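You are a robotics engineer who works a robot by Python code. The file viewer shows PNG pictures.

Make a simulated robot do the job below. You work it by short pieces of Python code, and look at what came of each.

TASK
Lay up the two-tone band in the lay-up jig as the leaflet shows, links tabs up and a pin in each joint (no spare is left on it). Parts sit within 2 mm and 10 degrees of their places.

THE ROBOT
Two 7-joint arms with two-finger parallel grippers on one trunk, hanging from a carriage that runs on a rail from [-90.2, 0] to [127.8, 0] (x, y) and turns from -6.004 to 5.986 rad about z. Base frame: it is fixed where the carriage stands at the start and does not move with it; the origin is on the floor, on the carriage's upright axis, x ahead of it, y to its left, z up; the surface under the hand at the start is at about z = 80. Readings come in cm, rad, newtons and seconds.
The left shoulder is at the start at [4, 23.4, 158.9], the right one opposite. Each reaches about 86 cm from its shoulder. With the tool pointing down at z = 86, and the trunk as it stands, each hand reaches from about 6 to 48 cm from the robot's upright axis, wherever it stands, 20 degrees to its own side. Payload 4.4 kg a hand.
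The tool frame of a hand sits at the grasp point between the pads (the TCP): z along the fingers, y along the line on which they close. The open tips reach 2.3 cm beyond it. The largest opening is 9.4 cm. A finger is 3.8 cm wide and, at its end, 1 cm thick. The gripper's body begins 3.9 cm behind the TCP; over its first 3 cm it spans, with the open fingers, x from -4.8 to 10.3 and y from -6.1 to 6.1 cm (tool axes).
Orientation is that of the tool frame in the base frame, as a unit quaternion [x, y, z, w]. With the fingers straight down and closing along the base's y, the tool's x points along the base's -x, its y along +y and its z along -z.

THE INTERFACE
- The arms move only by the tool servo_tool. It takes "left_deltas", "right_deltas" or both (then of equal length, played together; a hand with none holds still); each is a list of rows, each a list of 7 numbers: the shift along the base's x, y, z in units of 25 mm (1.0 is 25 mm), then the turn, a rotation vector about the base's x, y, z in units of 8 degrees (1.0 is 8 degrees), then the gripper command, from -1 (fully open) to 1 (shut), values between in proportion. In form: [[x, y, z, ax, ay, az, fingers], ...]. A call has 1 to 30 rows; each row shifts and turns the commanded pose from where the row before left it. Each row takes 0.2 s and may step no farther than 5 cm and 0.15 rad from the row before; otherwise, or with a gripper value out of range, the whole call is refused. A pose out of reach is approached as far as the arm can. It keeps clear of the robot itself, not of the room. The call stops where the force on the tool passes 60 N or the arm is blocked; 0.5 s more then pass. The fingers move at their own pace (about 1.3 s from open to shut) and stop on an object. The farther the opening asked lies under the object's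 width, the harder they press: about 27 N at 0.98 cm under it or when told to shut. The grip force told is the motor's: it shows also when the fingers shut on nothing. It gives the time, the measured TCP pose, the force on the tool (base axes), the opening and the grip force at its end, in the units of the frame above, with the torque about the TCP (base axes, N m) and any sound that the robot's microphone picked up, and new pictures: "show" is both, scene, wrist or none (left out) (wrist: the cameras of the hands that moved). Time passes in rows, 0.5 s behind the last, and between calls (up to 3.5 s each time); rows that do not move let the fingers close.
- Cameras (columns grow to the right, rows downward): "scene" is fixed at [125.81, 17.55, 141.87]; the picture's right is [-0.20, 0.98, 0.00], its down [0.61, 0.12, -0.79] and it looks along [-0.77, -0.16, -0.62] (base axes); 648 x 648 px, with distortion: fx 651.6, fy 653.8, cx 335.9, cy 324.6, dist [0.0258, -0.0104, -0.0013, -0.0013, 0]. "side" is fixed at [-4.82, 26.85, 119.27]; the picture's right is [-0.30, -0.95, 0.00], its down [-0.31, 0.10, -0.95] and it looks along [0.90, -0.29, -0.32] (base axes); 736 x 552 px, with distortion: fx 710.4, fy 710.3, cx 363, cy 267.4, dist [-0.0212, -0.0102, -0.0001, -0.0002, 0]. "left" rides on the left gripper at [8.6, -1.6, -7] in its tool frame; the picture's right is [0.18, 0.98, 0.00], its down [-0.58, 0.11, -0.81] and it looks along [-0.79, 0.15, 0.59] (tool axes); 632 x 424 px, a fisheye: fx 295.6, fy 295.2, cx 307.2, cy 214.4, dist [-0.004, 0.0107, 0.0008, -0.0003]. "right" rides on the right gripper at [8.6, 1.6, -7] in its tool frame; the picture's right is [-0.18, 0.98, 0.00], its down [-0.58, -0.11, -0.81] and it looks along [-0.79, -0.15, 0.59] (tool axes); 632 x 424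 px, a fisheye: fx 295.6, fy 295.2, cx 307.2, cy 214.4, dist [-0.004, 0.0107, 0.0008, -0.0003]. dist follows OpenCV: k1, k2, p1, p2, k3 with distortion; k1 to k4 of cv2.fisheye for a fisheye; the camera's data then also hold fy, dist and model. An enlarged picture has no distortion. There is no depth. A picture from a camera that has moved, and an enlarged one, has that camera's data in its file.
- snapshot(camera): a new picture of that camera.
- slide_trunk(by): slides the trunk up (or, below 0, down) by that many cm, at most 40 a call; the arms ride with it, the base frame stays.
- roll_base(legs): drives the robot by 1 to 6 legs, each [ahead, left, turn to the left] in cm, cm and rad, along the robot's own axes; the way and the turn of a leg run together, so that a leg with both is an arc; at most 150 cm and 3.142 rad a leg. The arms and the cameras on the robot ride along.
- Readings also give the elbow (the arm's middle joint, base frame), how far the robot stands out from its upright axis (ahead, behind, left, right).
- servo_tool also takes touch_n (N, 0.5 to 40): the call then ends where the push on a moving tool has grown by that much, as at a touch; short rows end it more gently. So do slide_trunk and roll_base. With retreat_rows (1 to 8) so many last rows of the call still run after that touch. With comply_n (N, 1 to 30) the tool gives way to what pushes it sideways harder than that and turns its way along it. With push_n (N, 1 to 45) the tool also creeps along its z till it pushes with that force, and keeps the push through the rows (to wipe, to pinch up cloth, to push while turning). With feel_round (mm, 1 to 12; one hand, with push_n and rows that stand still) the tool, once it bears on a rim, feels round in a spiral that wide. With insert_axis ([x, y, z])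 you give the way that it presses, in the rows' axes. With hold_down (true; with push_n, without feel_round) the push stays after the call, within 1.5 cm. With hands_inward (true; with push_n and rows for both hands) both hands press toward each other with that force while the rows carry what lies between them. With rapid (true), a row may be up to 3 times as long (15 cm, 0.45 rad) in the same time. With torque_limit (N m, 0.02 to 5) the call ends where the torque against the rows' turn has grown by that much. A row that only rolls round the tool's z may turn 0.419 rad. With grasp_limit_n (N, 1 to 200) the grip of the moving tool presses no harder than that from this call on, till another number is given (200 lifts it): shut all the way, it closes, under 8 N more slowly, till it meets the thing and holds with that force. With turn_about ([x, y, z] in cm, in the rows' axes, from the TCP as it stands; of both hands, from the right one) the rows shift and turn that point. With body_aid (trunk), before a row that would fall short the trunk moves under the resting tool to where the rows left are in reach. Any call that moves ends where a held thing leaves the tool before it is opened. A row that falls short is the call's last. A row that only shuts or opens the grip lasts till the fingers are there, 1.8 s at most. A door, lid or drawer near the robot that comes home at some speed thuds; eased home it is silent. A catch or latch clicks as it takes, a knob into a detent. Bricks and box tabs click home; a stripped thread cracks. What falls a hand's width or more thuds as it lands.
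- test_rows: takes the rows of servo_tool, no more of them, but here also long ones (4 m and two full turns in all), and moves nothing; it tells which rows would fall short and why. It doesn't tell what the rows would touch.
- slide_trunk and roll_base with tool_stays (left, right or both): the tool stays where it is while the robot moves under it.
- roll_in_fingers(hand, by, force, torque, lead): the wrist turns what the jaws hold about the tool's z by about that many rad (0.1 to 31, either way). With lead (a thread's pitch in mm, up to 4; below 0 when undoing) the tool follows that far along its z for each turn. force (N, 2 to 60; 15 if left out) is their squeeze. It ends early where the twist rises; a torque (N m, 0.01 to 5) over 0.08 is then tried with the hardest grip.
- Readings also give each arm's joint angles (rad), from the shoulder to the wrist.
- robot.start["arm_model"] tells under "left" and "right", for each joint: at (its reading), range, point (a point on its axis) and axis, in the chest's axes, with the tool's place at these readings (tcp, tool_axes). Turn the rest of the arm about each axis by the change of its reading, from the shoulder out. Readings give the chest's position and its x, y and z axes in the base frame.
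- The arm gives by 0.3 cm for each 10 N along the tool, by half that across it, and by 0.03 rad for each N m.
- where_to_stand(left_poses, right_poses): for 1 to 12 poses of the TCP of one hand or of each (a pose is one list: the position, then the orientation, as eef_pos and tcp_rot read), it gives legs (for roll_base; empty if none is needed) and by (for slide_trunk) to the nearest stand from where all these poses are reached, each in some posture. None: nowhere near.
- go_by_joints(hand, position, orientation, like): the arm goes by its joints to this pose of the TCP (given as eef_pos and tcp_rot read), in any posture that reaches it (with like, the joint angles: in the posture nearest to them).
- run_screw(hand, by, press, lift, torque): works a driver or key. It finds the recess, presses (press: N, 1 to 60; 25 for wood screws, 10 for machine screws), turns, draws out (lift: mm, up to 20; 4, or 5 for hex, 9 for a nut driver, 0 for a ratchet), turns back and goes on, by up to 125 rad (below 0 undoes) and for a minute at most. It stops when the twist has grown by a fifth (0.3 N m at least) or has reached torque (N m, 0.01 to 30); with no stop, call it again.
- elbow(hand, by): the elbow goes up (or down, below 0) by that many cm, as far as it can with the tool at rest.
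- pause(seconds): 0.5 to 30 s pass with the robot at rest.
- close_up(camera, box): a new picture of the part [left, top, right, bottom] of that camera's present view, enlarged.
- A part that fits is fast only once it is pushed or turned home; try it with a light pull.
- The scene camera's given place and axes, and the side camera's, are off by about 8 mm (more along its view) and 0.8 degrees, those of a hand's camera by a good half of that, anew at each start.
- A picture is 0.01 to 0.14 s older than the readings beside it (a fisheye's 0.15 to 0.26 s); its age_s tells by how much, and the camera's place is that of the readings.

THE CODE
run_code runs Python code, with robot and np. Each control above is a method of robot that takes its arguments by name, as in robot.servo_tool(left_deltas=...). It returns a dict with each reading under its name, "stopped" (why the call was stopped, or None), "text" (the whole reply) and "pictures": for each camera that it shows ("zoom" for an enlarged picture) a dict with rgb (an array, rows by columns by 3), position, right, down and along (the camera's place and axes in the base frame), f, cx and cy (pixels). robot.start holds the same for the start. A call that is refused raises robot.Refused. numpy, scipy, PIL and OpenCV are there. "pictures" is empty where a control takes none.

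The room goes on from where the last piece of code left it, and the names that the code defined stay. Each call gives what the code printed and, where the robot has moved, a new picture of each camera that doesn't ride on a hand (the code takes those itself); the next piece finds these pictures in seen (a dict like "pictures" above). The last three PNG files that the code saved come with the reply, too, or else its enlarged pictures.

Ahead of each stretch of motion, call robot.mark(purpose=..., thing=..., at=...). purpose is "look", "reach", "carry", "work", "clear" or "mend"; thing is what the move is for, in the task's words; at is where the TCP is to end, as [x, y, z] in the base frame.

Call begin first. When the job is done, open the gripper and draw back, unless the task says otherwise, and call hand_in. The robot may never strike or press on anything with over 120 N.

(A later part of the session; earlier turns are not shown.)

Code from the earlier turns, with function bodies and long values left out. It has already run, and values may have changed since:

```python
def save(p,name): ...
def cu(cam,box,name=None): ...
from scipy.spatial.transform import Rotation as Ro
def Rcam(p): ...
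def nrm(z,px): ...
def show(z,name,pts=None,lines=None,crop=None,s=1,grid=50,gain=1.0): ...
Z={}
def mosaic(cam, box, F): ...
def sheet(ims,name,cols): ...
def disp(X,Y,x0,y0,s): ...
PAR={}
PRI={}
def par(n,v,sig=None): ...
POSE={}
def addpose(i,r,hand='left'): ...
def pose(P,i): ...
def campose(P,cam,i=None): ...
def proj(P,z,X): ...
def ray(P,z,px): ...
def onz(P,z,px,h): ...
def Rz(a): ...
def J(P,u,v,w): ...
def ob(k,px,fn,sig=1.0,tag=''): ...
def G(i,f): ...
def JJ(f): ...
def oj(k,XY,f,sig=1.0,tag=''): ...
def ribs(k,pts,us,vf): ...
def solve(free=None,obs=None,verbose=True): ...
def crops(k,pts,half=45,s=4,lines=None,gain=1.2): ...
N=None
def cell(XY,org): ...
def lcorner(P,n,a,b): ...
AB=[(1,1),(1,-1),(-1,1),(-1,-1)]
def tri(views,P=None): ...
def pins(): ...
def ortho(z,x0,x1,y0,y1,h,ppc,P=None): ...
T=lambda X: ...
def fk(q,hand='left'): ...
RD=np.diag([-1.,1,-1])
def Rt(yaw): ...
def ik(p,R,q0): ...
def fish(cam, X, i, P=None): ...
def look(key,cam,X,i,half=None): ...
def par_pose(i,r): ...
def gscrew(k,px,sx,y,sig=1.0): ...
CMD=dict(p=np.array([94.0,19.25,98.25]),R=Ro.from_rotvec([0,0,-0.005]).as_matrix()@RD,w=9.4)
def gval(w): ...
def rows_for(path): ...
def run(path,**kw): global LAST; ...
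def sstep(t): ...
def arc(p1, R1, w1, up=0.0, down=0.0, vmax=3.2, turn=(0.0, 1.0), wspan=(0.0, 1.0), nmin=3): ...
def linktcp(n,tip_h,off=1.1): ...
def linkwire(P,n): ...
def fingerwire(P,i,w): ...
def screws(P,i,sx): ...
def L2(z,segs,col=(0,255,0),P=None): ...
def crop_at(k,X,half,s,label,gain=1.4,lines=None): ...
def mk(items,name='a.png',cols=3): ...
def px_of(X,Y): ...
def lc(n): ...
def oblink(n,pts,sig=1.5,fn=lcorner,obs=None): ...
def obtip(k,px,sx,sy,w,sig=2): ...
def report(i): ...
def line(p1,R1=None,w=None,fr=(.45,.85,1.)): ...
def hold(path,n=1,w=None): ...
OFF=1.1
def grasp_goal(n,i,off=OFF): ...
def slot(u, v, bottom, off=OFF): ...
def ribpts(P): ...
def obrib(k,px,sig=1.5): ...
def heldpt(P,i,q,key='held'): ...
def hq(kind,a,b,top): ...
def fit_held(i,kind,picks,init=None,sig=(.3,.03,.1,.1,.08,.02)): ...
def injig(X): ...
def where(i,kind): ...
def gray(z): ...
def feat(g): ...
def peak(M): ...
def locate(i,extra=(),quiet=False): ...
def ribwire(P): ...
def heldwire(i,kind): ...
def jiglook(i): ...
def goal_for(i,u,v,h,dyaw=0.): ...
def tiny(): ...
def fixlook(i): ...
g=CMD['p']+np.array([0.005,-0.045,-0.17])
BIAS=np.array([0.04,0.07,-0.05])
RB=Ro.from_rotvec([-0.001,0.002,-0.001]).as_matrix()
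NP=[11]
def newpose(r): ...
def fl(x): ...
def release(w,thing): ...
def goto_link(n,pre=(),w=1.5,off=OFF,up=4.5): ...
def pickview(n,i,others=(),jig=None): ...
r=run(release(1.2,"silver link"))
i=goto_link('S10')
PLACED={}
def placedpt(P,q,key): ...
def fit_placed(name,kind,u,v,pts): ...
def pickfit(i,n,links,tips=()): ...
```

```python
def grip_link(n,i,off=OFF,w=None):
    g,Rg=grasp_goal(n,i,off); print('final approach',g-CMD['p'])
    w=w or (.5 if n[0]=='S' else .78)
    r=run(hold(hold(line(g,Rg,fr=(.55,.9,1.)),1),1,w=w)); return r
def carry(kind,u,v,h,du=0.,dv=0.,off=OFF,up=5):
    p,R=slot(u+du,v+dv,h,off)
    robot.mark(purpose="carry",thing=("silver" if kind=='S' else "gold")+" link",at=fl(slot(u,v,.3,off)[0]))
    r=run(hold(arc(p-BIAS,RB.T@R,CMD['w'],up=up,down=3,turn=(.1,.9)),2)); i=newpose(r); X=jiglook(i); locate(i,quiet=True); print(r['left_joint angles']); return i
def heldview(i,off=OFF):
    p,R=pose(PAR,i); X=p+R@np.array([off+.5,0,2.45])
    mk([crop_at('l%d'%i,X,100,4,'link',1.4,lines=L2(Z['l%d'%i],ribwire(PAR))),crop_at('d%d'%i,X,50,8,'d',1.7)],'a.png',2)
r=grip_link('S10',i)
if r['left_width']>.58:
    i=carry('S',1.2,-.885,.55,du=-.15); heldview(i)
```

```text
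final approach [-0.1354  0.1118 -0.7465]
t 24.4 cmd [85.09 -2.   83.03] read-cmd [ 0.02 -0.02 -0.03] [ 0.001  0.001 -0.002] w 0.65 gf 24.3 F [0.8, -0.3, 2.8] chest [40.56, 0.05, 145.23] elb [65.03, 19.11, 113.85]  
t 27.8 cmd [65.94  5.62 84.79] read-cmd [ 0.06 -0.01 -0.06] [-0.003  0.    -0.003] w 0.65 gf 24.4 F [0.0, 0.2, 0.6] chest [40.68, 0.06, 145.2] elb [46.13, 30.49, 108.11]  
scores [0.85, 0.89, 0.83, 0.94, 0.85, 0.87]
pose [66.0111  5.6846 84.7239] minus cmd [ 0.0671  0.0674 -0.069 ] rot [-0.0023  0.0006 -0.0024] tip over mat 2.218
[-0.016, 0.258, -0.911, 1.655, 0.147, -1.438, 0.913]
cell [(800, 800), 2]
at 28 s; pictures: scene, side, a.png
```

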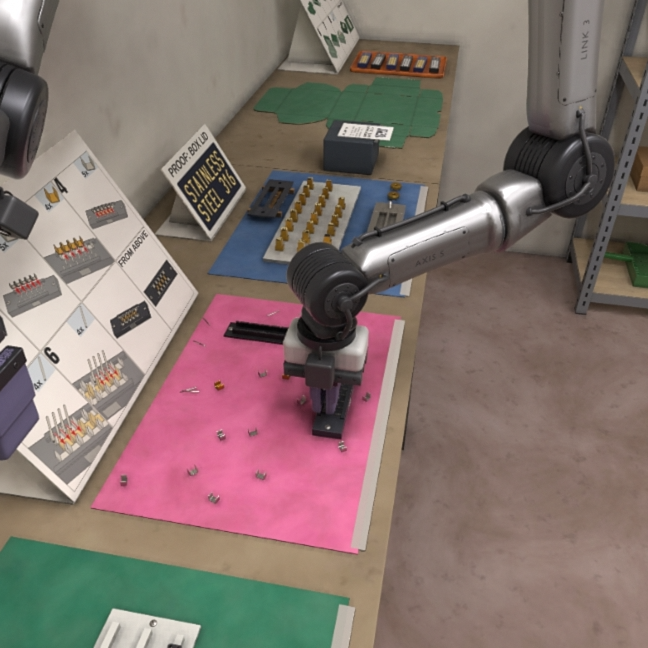

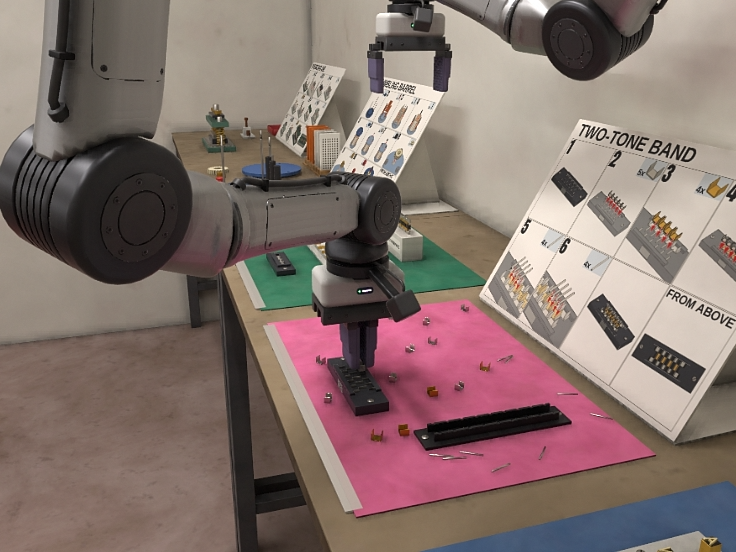

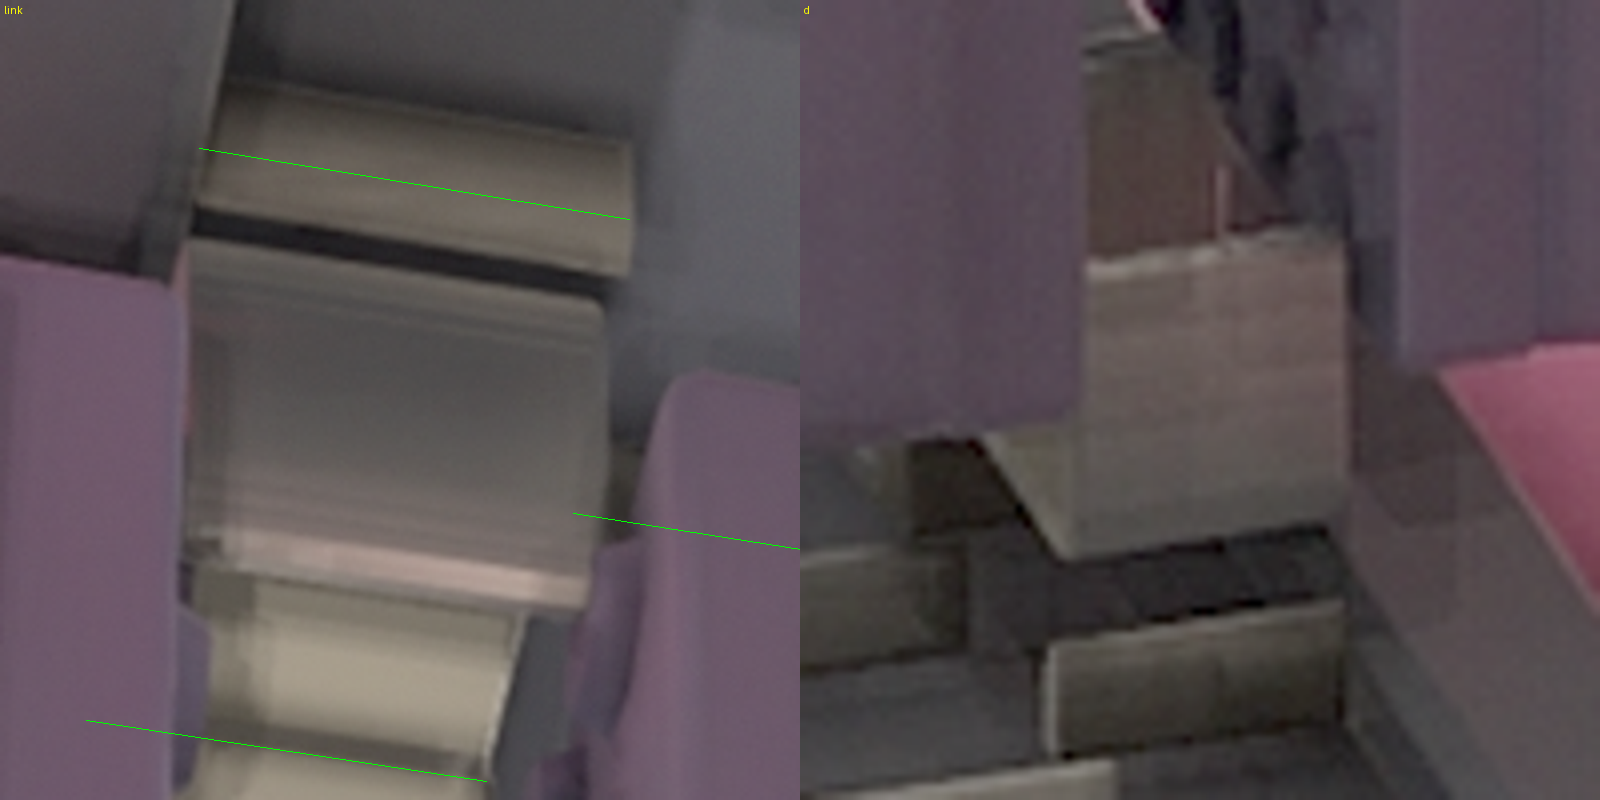

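```python
def hp(l,d):
    # l: hand picks top -y, top +y, bottom -y, bottom +y ; d: side picks in the same order
    order=[(-1,-1,1),(-1,1,1),(-1,-1,0),(-1,1,0)]
    return [(px_of(*q),o) for lst in(l,d) for q,o in zip(lst,order) if q is not None]
fit_held(i,'S',hp([(183,552),(590,598),(188,238),(604,300)],[(1345,232),N,(1345,520),(1068,562)]))
def nudge(kind,g,Rg=None,fr=(1.,),still=2,view=True):
    r=run(hold(line(g,Rg,fr=fr),still)); i=newpose(r); X=jiglook(i); locate(i,quiet=True); where(i,kind); print(r['left_joint angles'])
    if view: sheet([crop_at('l%d'%i,X,170,1.5,'l',1.4,lines=L2(Z['l%d'%i],ribwire(PAR))+L2(Z['l%d'%i],heldwire(i,kind),(255,255,0)))[0],crop_at('d%d'%i,X,64,4,'d',1.6)[0]],'a.png',2)
    else: tiny()
    return i
g,Rg=goal_for(i,1.19,-.885,.34); print(g-CMD['p'])
i=nudge('S',g,Rg,fr=(.6,1.))
```

```text
held/l13 1.7; held/d13 0.3
held [-1.0758  0.0052 -2.8343  0.0021 -0.0083  0.0222] [0.0093 0.0083 0.0114 0.0103 0.0126 0.0131]
floor centre in jig [ 1.1053 -0.8846  0.4961] top [ 1.0978 -0.8853  1.2669] tip h 1.032 rot deg [ 0.0434 -0.5538  1.1726]
[ 0.0847 -0.0004 -0.1561]
t 28.6 cmd [66.03  5.62 84.64] read-cmd [-0.11 -0.03  0.1 ] [-0.003  0.    -0.003] w 0.65 gf 24.8 F [-0.2, -0.4, 0.0] chest [40.68, 0.06, 145.2] elb [46.15, 30.6, 108.11]  
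scores [0.84, 0.86, 0.88, 0.85, 0.94, 0.88]
pose [66.0158  5.6433 84.6132] minus cmd [-0.0129  0.0264 -0.0237] rot [-0.0021 -0.0001 -0.0027] tip over mat 2.107
floor centre in jig [ 1.1119 -0.925   0.3846] top [ 1.1039 -0.9258  1.1555] tip h 0.921 rot deg [ 0.0554 -0.5923  1.1555]
[-0.016, 0.258, -0.911, 1.649, 0.145, -1.435, 0.913]
at 29 s; pictures: scene, side, a.png
```

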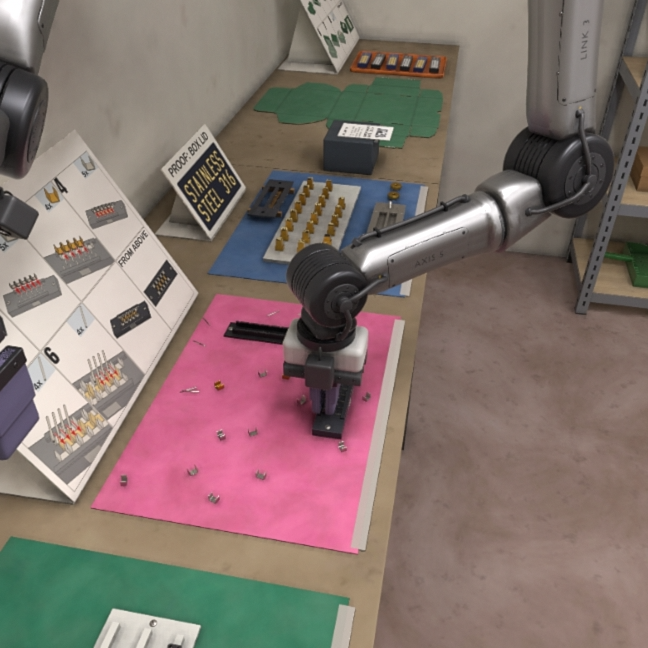

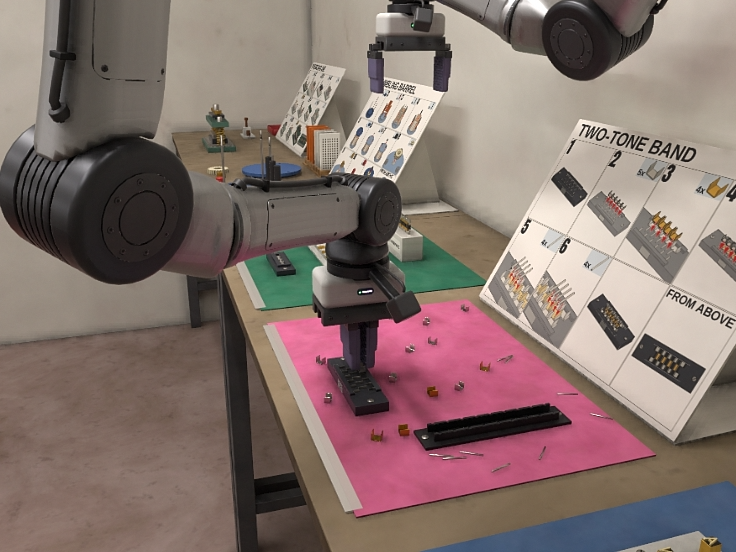

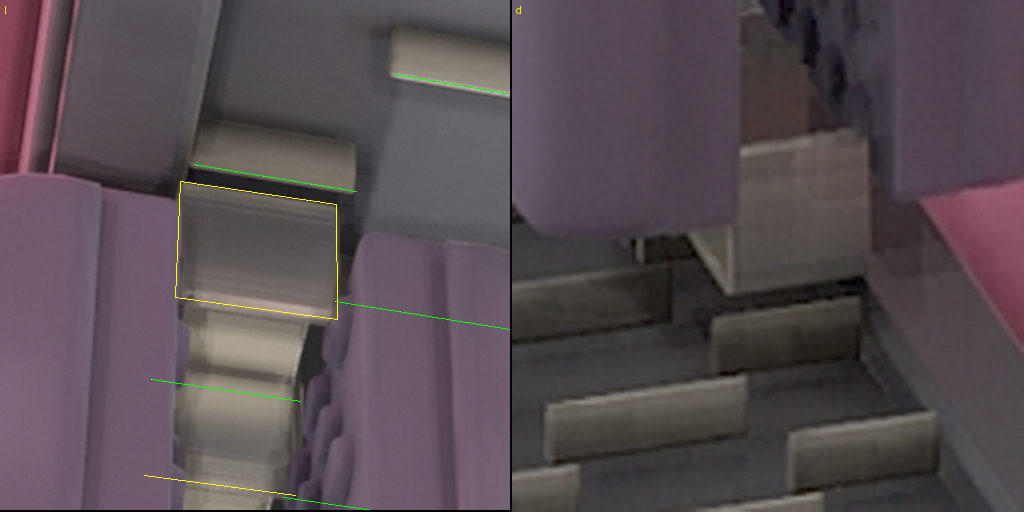

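```python
g,Rg=goal_for(i,1.2,-.89,.335); print(g-CMD['p'])
i=nudge('S',g,Rg,still=1,view=False)
```

```text
[ 0.0881  0.035  -0.0496]
t 29.1 cmd [66.12  5.65 84.59] read-cmd [-0.13 -0.08  0.05] [-0.003  0.    -0.003] w 0.65 gf 24.8 F [-0.1, -1.4, -0.5] chest [40.68, 0.06, 145.2] elb [46.28, 30.5, 108.18]  
scores [0.85, 0.87, 0.86, 0.94, 0.85, 0.86]
pose [66.1071  5.687  84.6059] minus cmd [-0.0097  0.0351  0.0186] rot [-0.0021  0.0005 -0.0025] tip over mat 2.100
floor centre in jig [ 1.2016 -0.8816  0.3779] top [ 1.194  -0.8824  1.1488] tip h 0.914 rot deg [ 0.0543 -0.5597  1.1677]
[-0.014, 0.258, -0.909, 1.648, 0.147, -1.435, 0.911]
at 29 s; pictures: scene, side, a.png
```

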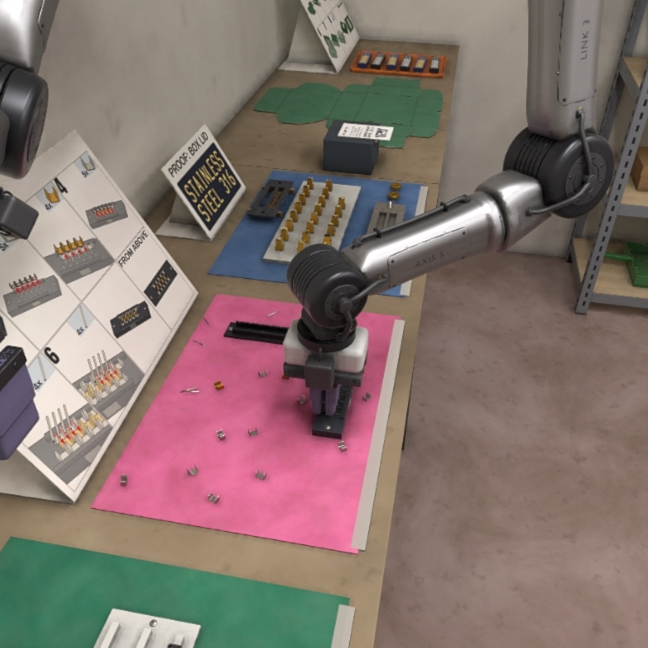

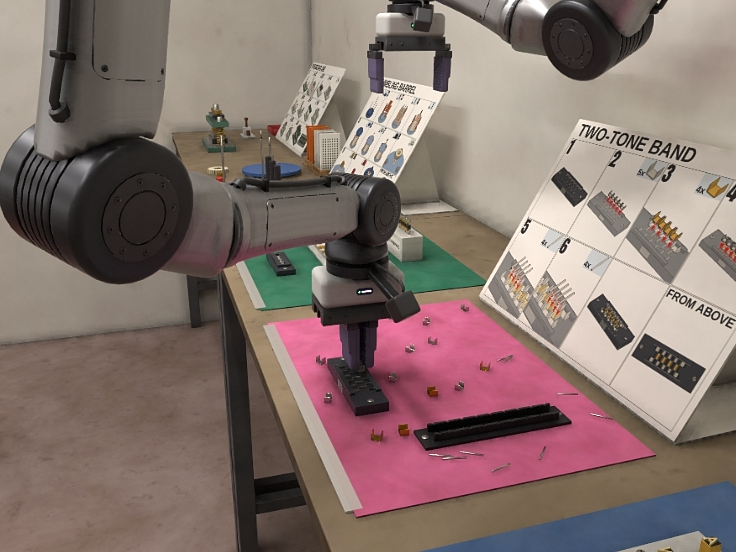

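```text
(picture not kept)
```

```python
r=run(release(1.2,"silver link"))
i=goto_link('S8'); pickview('S8',i,['S7'],(1.8,-.87))
```

```text
t 29.9 cmd [66.12  5.65 84.59] read-cmd [-0.13 -0.08  0.05] [-0.003  0.    -0.003] w 1.21 gf 0.0 F [-0.1, 0.0, 0.5] chest [40.68, 0.06, 145.2] elb [46.28, 30.5, 108.18]  
t 33.1 cmd [82.   -3.13 83.78] read-cmd [ 0.09 -0.15  0.11] [ 0.003  0.003 -0.004] w 1.48 gf 0.0 F [-0.2, 1.0, 0.2] chest [40.68, 0.06, 145.23] elb [57.35, 15.38, 110.67]  
cell [(420, 420), 3]
at 33 s; pictures: scene, side, a.png
```

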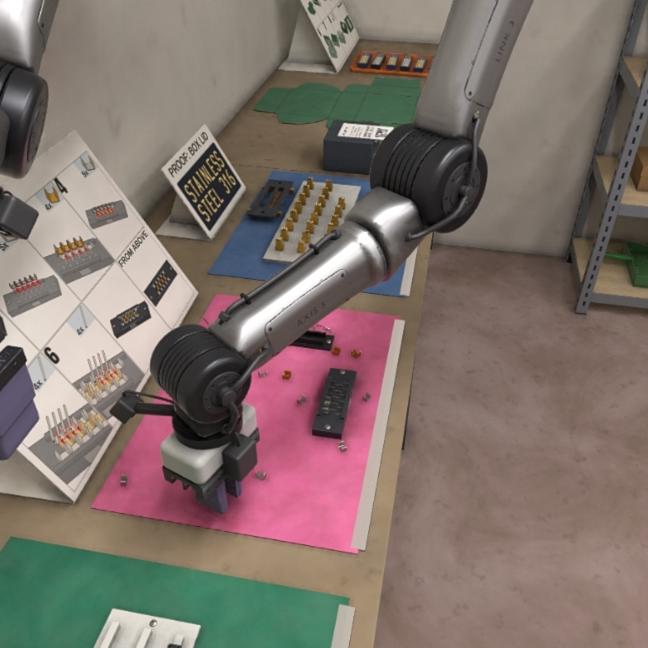

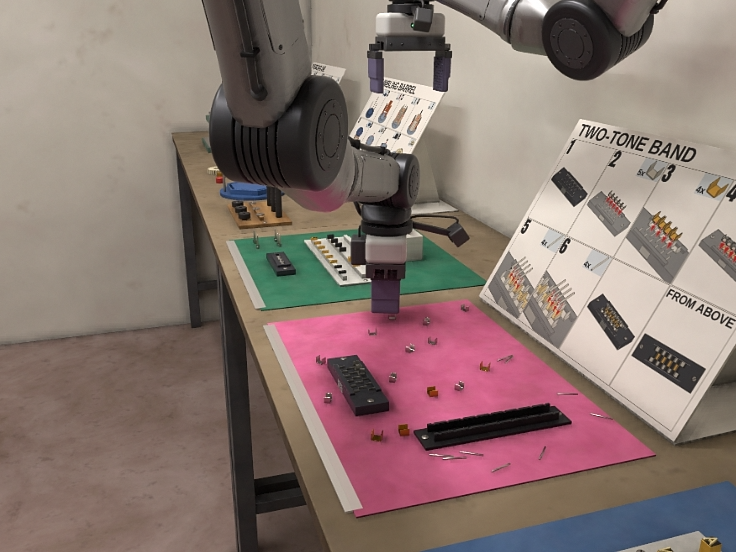

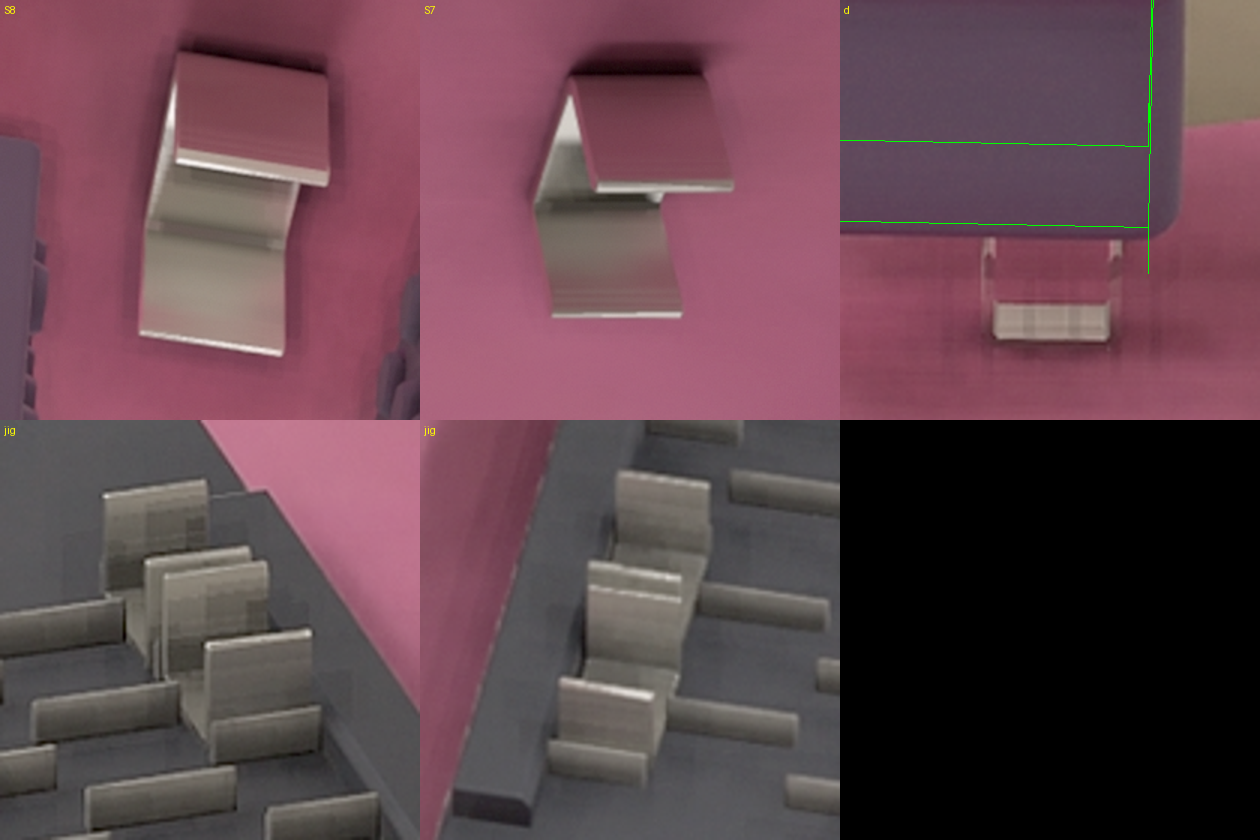

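```python
fit_placed('A1','S',1.2,-.86,[(163,575),(267,563),(206,644),(311,631),(617,472),(710,484),(588,564),(681,577)])
pickfit(i,'S8',{'S8':[(175,161),(328,182),(140,334),(283,353)],'S7':[(594,187),(733,186),(552,316),(682,315)]})
def carry(kind,u,v,h,du=0.,dv=0.,off=OFF,up=5):
    p,R=slot(u+du,v+dv,h,off)
    robot.mark(purpose="carry",thing=("silver" if kind=='S' else "gold")+" link",at=fl(slot(u,v,.3,off)[0]))
    r=run(hold(arc(p-BIAS,RB.T@R,CMD['w'],up=up,down=3,turn=(.1,.85)),3)); i=newpose(r); X=jiglook(i); locate(i,quiet=True); print(r['left_joint angles']); return i
r=grip_link('S8',i)
if r['left_width']>.58:
    i=carry('S',0,-.885,.52,du=-.15); heldview(i)
```

```text
pl/dJ 0.2; pl/sJ 0.3
A1 at [ 1.1868 -0.8489  0.0207] rot deg [ 0.9103  0.0443 -0.9225]
hl/l16 0.8; hl/l16S7 1.2
pose [82.0978 -3.2688 83.8894] minus cmd [ 0.1007 -0.1344  0.1126] rot [ 0.0035  0.0031 -0.003 ] tip over mat 1.384
sd [0.0066 0.02   0.023 ] link in tool [0.9395 0.1171 2.9094]
final approach [-0.0607  0.2044 -0.8826]
t 35.0 cmd [81.94 -2.93 82.89] read-cmd [-0.02 -0.18  0.05] [0.002 0.002 0.004] w 0.64 gf 8.1 F [-0.1, 0.0, 0.2] chest [40.67, 0.06, 145.24] elb [58.06, 15.46, 110.83]  
t 38.5 cmd [64.74  5.62 84.76] read-cmd [ 0.14 -0.11 -0.16] [-0.001  0.002 -0.001] w 0.6 gf 24.5 F [-0.2, 0.0, -0.4] chest [40.68, -0.05, 145.09] elb [48.76, 32.75, 109.27]  
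scores [0.83, 0.74, 0.86, 0.84, 0.86, 0.92]
pose [64.82    5.6092 84.7297] minus cmd [ 0.076  -0.0085 -0.0333] rot [-0.0003  0.0028  0.0006] tip over mat 2.224
[0.077, 0.333, -1.087, 1.67, 0.225, -1.412, 1.073]
cell [(800, 800), 2]
at 39 s; pictures: scene, side, a.png
```

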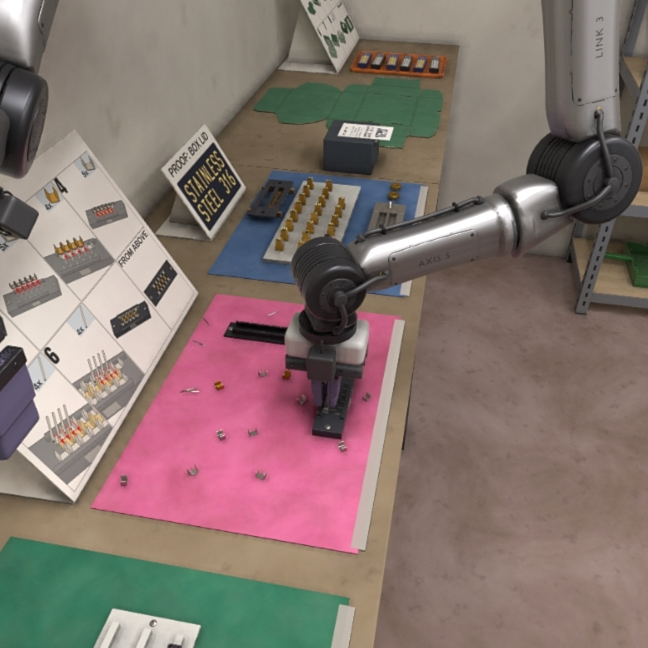

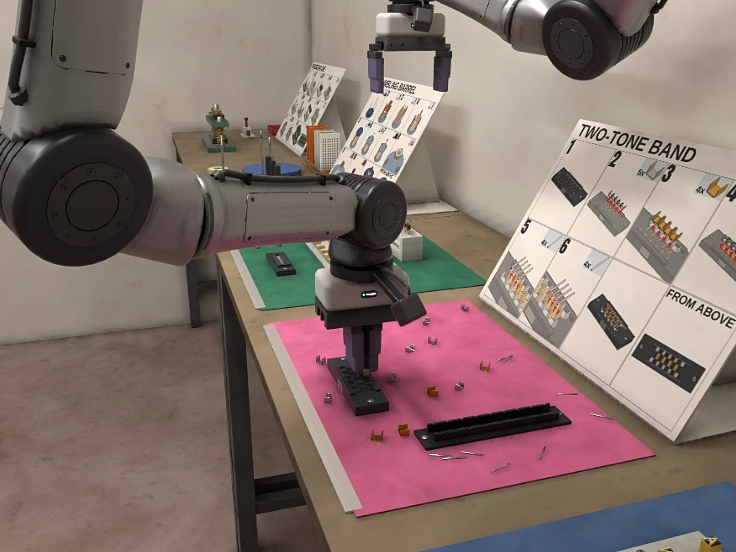

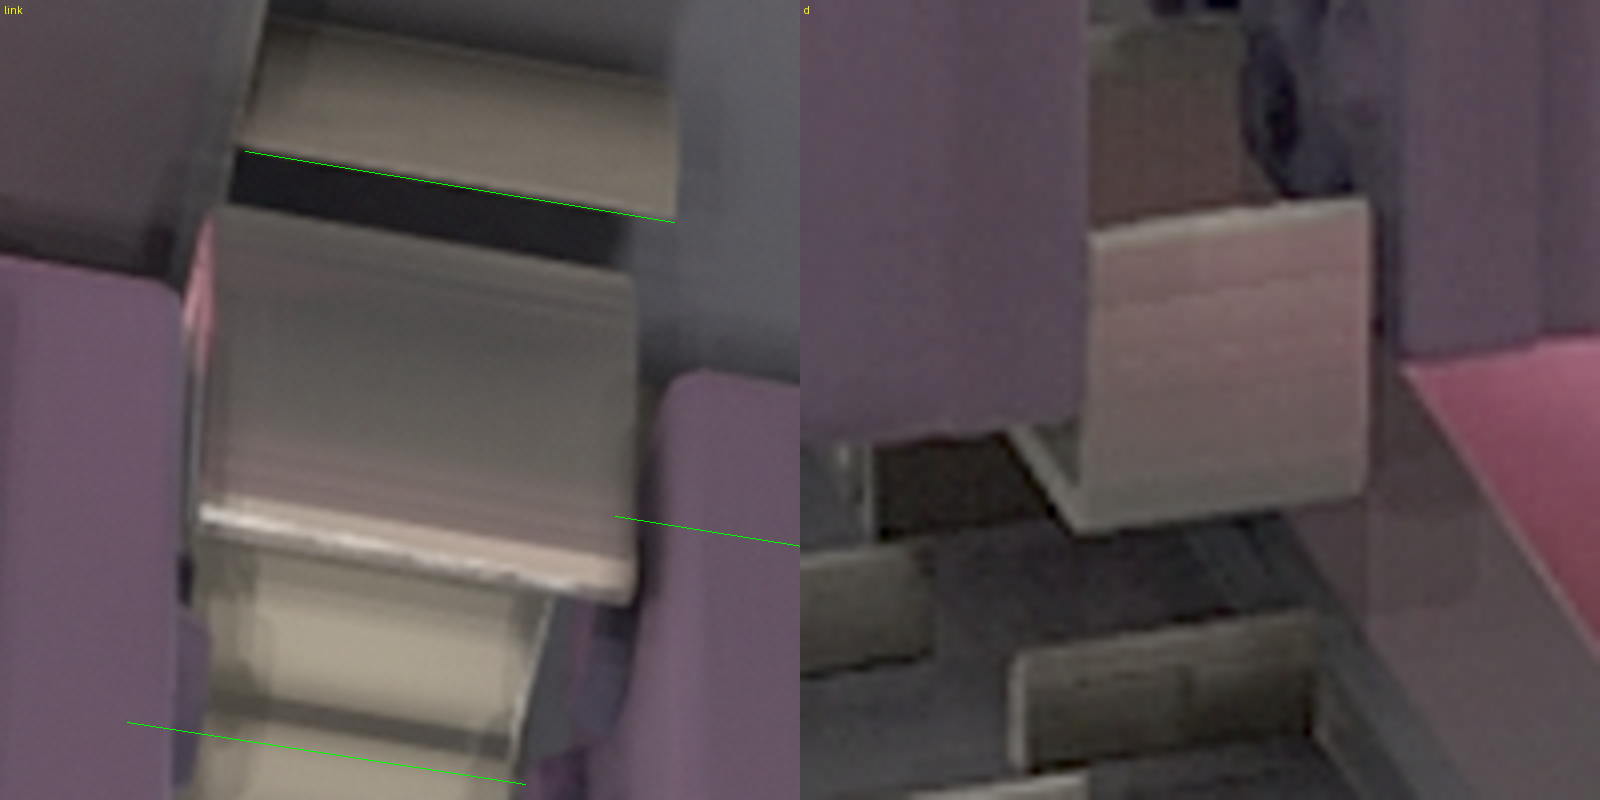

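```python
fit_held(i,'S',hp([(196,520),(634,590),(213,204),(634,273)],[(1368,200),(1090,238),(1363,492),(1076,535)]))
def plan(i,u,v,h,ff=(0,0,0),yaw=True):
    rot=Ro.from_matrix(pose(PAR,i)[1]@RD@Ro.from_rotvec(PAR['held'][3:]).as_matrix()).as_rotvec()
    dy=-rot[2] if yaw and abs(rot[2])>.02 else 0.
    g,Rg=goal_for(i,u,v,h,dy); g=g+np.array(ff); print('move',g-CMD['p'],'dyaw',dy); return g,Rg
g,Rg=plan(i,0,-.885,.35,(.06,.02,-.03))
i=nudge('S',g,Rg,fr=(.6,1.))
```

```text
held/l17 0.2; held/d17 0.5
held [-1.2573  0.0113 -2.6813  0.0117  0.0019  0.0052] [0.0082 0.0071 0.0093 0.0067 0.0095 0.0101]
floor centre in jig [-0.2735 -0.9523  0.6573] top [-0.2713 -0.9618  1.4282] tip h 1.038 rot deg [0.7068 0.1582 0.3714]
move [ 0.3335  0.0873 -0.3373] dyaw 0.0
t 39.4 cmd [65.08  5.7  84.43] read-cmd [ 0.   -0.07  0.11] [-0.001  0.002 -0.001] w 0.6 gf 24.9 F [-1.7, -0.5, 3.7] chest [40.67, -0.05, 145.1] elb [49.27, 32.86, 108.8]  
scores [0.86, 0.81, 0.82, 0.83, 0.83, 0.9]
pose [65.1141  5.6898 84.522 ] minus cmd [ 0.0366 -0.015   0.0963] rot [-0.0008  0.0026  0.0002] tip over mat 2.016
floor centre in jig [ 0.0213 -0.8724  0.4493] top [ 0.0233 -0.8815  1.2202] tip h 0.830 rot deg [0.6801 0.1437 0.3518]
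[0.082, 0.332, -1.084, 1.658, 0.229, -1.405, 1.068]
at 39 s; pictures: scene, side, a.png
```

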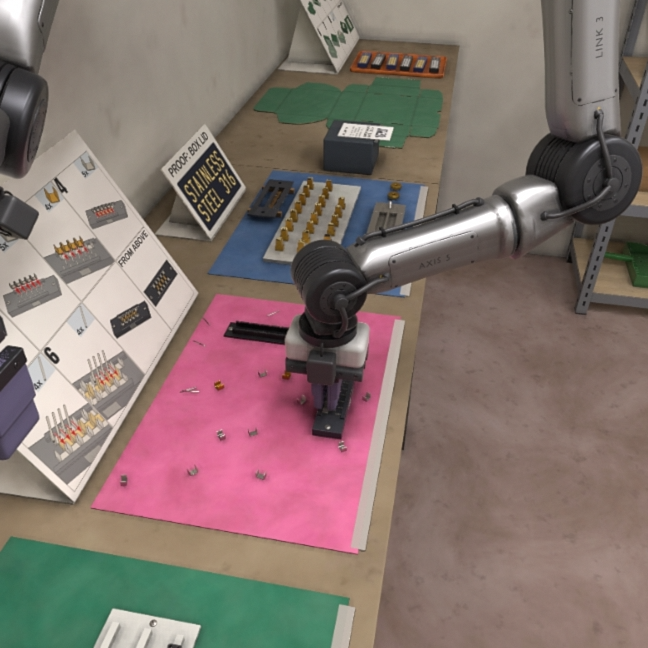

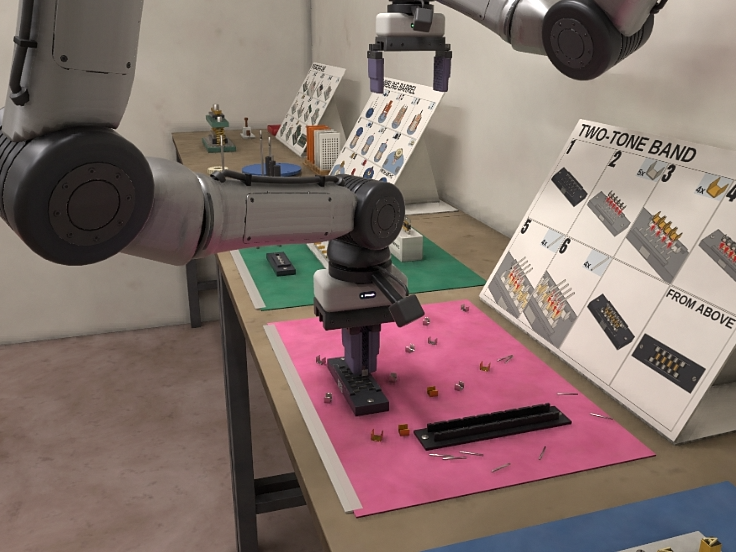

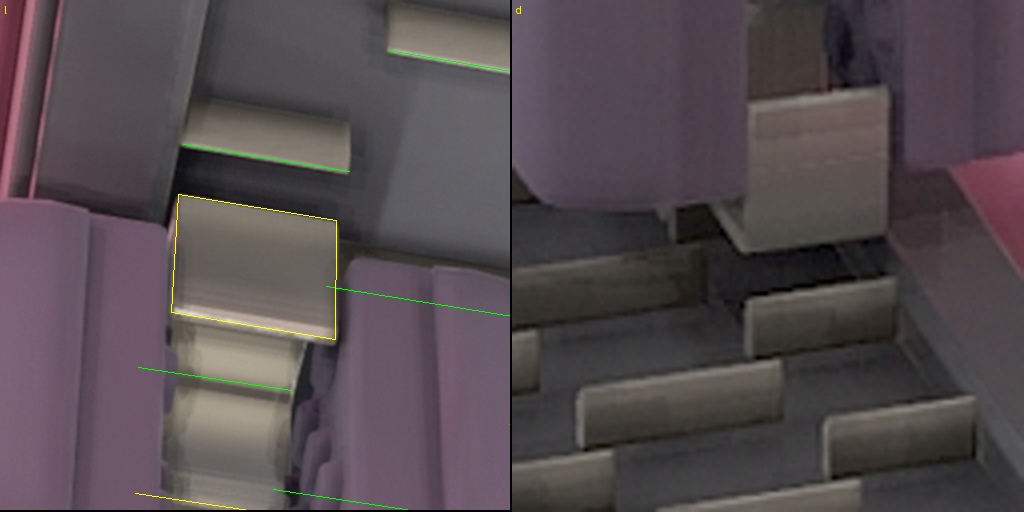

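```python
def plan(i,u,v,h,ff=(0,0,0),yaw=True):
    rot=Ro.from_matrix(pose(PAR,i)[1]@RD@Ro.from_rotvec(PAR['held'][3:]).as_matrix()).as_rotvec()
    dy=-rot[2] if yaw and abs(rot[2])>.02 else 0.
    hang=-PAR['held'][2]-2.3; h=max(h,.89-hang)
    g,Rg=goal_for(i,u,v,h,dy); g=g+np.array(ff); print('move',g-CMD['p'],'dyaw',dy,'h',h); return g,Rg
i=nudge('S',CMD['p']+np.array([-0.015,0,0.17]),still=1,view=False)
```

```text
t 39.9 cmd [65.06  5.7  84.6 ] read-cmd [ 0.02 -0.06  0.  ] [-0.001  0.002 -0.001] w 0.6 gf 24.3 F [-0.5, -0.2, -0.6] chest [40.68, -0.05, 145.09] elb [49.26, 32.87, 108.93]  
scores [0.86, 0.79, 0.83, 0.86, 0.86, 0.81]
pose [65.1305  5.6826 84.6171] minus cmd [ 0.068  -0.0222  0.0214] rot [ 0.0004  0.0022 -0.0004] tip over mat 2.111
floor centre in jig [ 0.0387 -0.8755  0.5439] top [ 0.0404 -0.8856  1.3148] tip h 0.925 rot deg [0.7516 0.1216 0.3178]
[0.08, 0.332, -1.084, 1.663, 0.229, -1.408, 1.068]
at 40 s; pictures: scene, side, a.png
```

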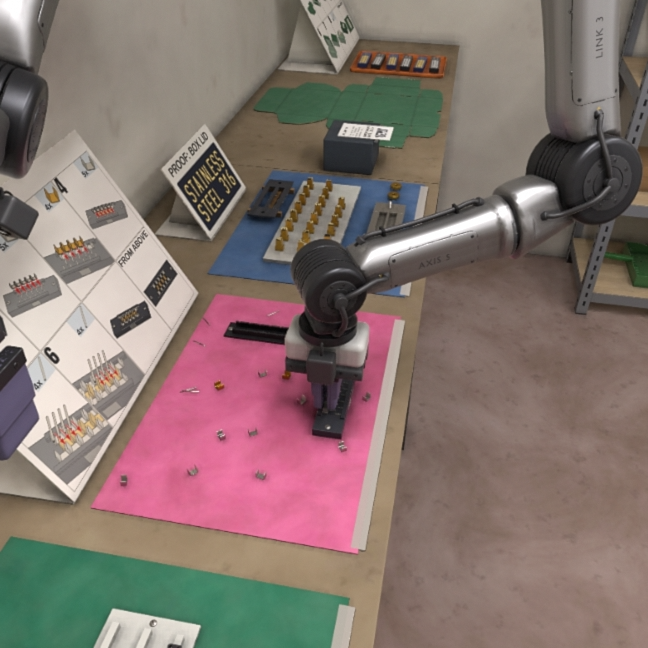

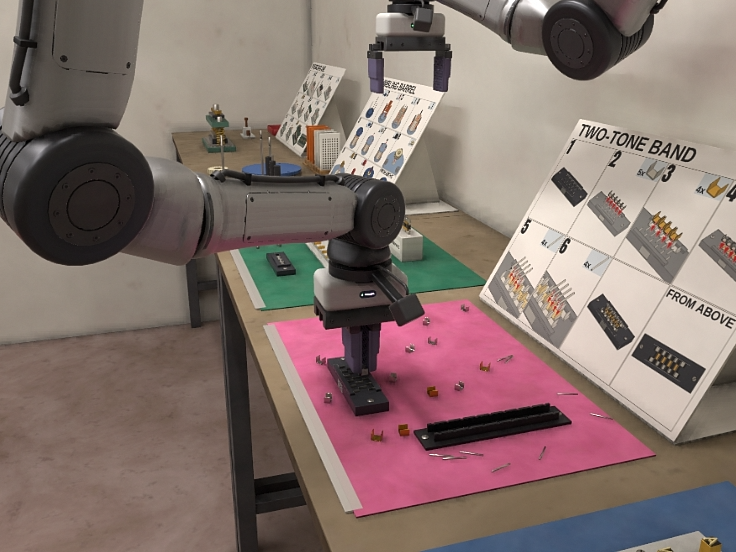

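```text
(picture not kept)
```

```python
def goto_link(n,w=1.5,off=OFF,up=4.5):
    p,R=linktcp(n,PAR[n[0]+'d'][2]+.45,off)
    robot.mark(purpose="reach",thing=("silver" if n[0]=='S' else "gold")+" link",at=fl(linktcp(n,.5,off)[0]))
    r=run(hold(arc(p-BIAS,RB.T@R,w,up=up,down=3,turn=(.1,.85),wspan=(.3,1)),3)); return newpose(r)
r=run(release(1.2,"silver link"))
i=goto_link('S6'); pickview('S6',i,['S5'],(.6,-.87))
```

```text
t 40.7 cmd [65.06  5.7  84.6 ] read-cmd [-0.   -0.05 -0.01] [-0.001  0.002 -0.001] w 1.22 gf 0.0 F [-0.5, -0.1, 0.1] chest [40.68, -0.05, 145.09] elb [49.26, 32.87, 108.93]  
t 43.6 cmd [79.16 -8.68 83.78] read-cmd [ 0.03 -0.15 -0.12] [-0.001  0.002 -0.001] w 1.52 gf 0.0 F [0.5, 0.1, -0.2] chest [40.68, -0.05, 145.09] elb [63.16, 16.6, 113.11]  
cell [(420, 420), 3]
at 44 s; pictures: scene, side, a.png
```

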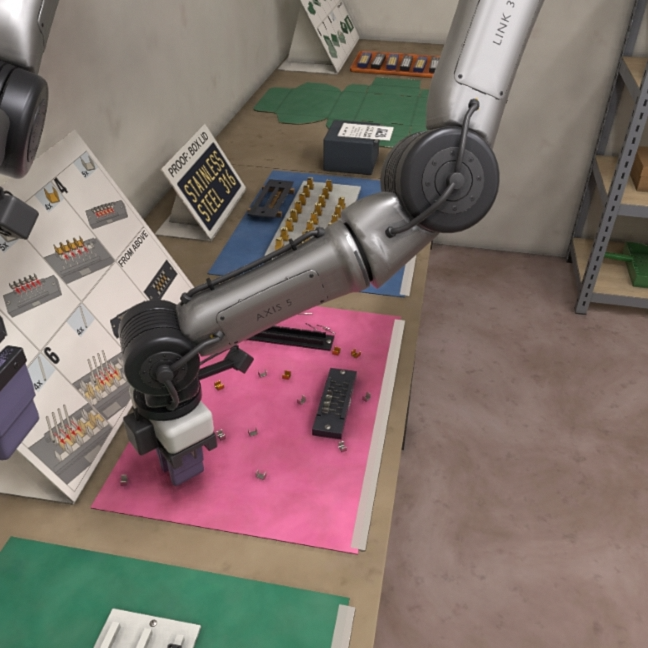

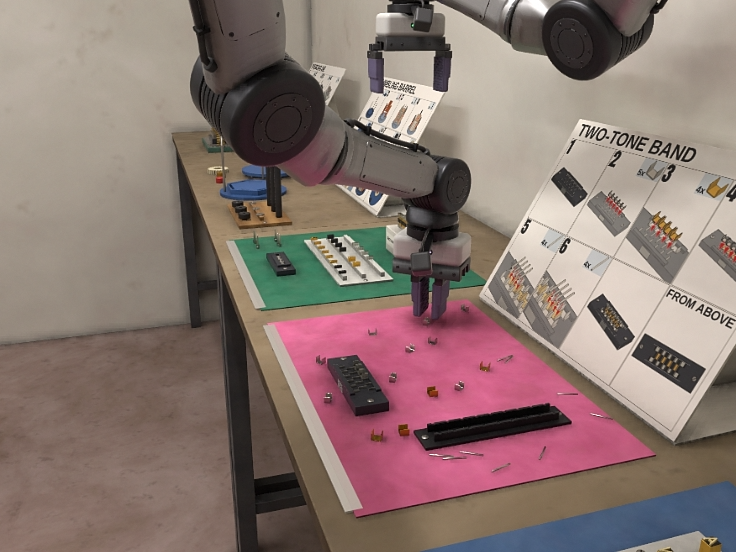

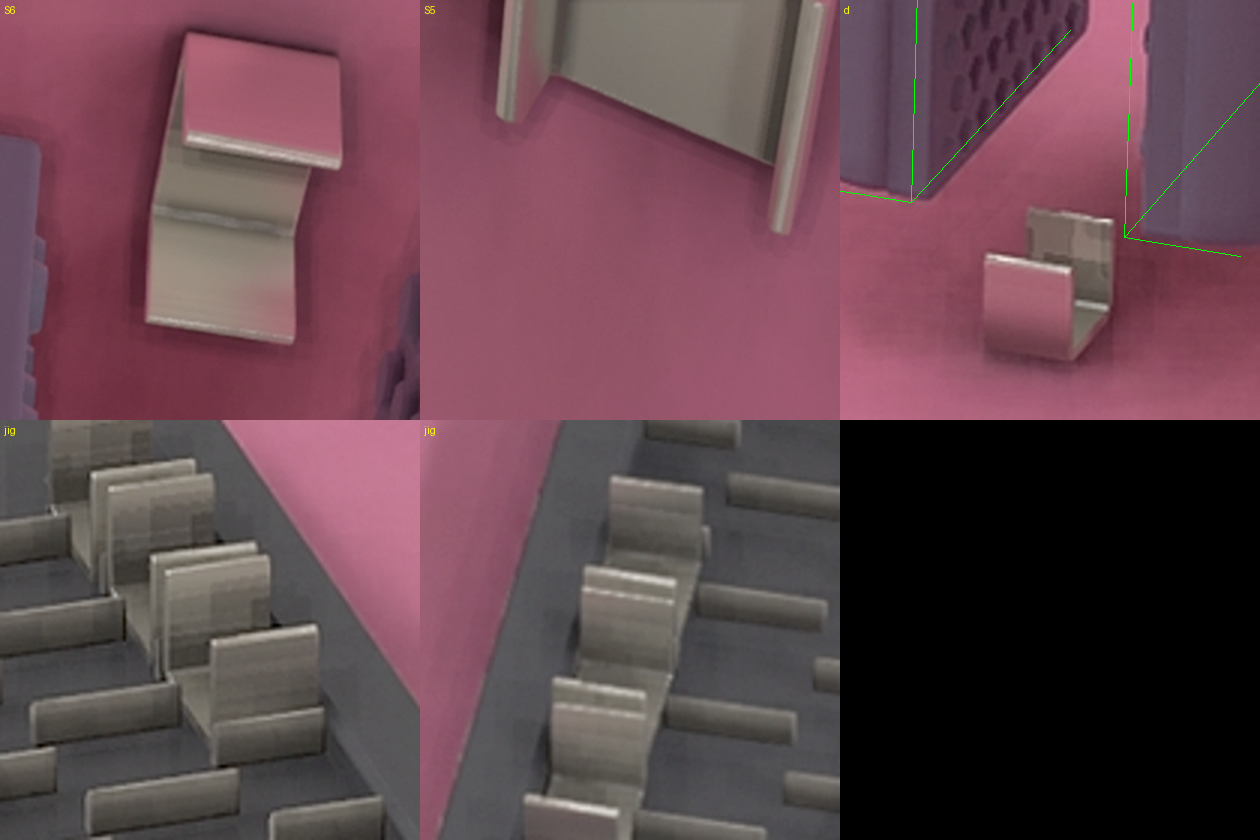

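```python
fit_placed('A2','S',0,-.86,[(165,571),(269,557),(211,640),(317,627),(611,478),(703,489),(584,569),(677,581)])
pickfit(i,'S6',{'S6':[(184,138),(341,163),(146,320),(294,341)],'S5':[(505,120),(779,232),(818,5)]},[((929,199),1,1),((1145,235),1,-1)])
r=grip_link('S6',i)
if r['left_width']>.56:
    i=carry('S',-1.2,-.885,.52,du=-.12); heldview(i)
```

```text
pl/dJ 0.2; pl/sJ 0.3
A2 at [ 0.0301 -0.8752  0.0225] rot deg [ 0.8823  0.2987 -0.0799]
hl/l20 0.9; hl/l20S5 0.8; tip/d20 0.4
pose [79.1447 -8.7346 83.7513] minus cmd [-0.0123 -0.0576 -0.0255] rot [-0.0009  0.0022 -0.0009] tip over mat 1.246
sd [0.0061 0.007  0.011 ] link in tool [1.1429 0.1312 2.7747]
final approach [ 0.0523  0.1276 -0.7445]
t 45.2 cmd [79.21 -8.55 83.03] read-cmd [-0.09 -0.2   0.1 ] [0.002 0.003 0.002] w 0.61 gf 15.5 F [1.7, -0.1, 0.3] chest [40.68, -0.05, 145.09] elb [62.8, 16.06, 112.84]  
t 48.1 cmd [63.57  5.62 84.76] read-cmd [ 0.03 -0.18 -0.03] [ 0.001  0.    -0.001] w 0.61 gf 15.5 F [0.3, 0.0, 0.1] chest [40.68, -0.05, 145.09] elb [48.38, 33.18, 109.27]  
scores [0.77, 0.78, 0.81, 0.88, 0.83, 0.82]
pose [63.7078  5.5886 84.7784] minus cmd [ 0.1338 -0.0293  0.0155] rot [ 0.0007 -0.0003 -0.0024] tip over mat 2.273
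[0.063, 0.342, -1.103, 1.689, 0.209, -1.414, 1.094]
cell [(800, 800), 2]
at 48 s; pictures: scene, side, a.png
```

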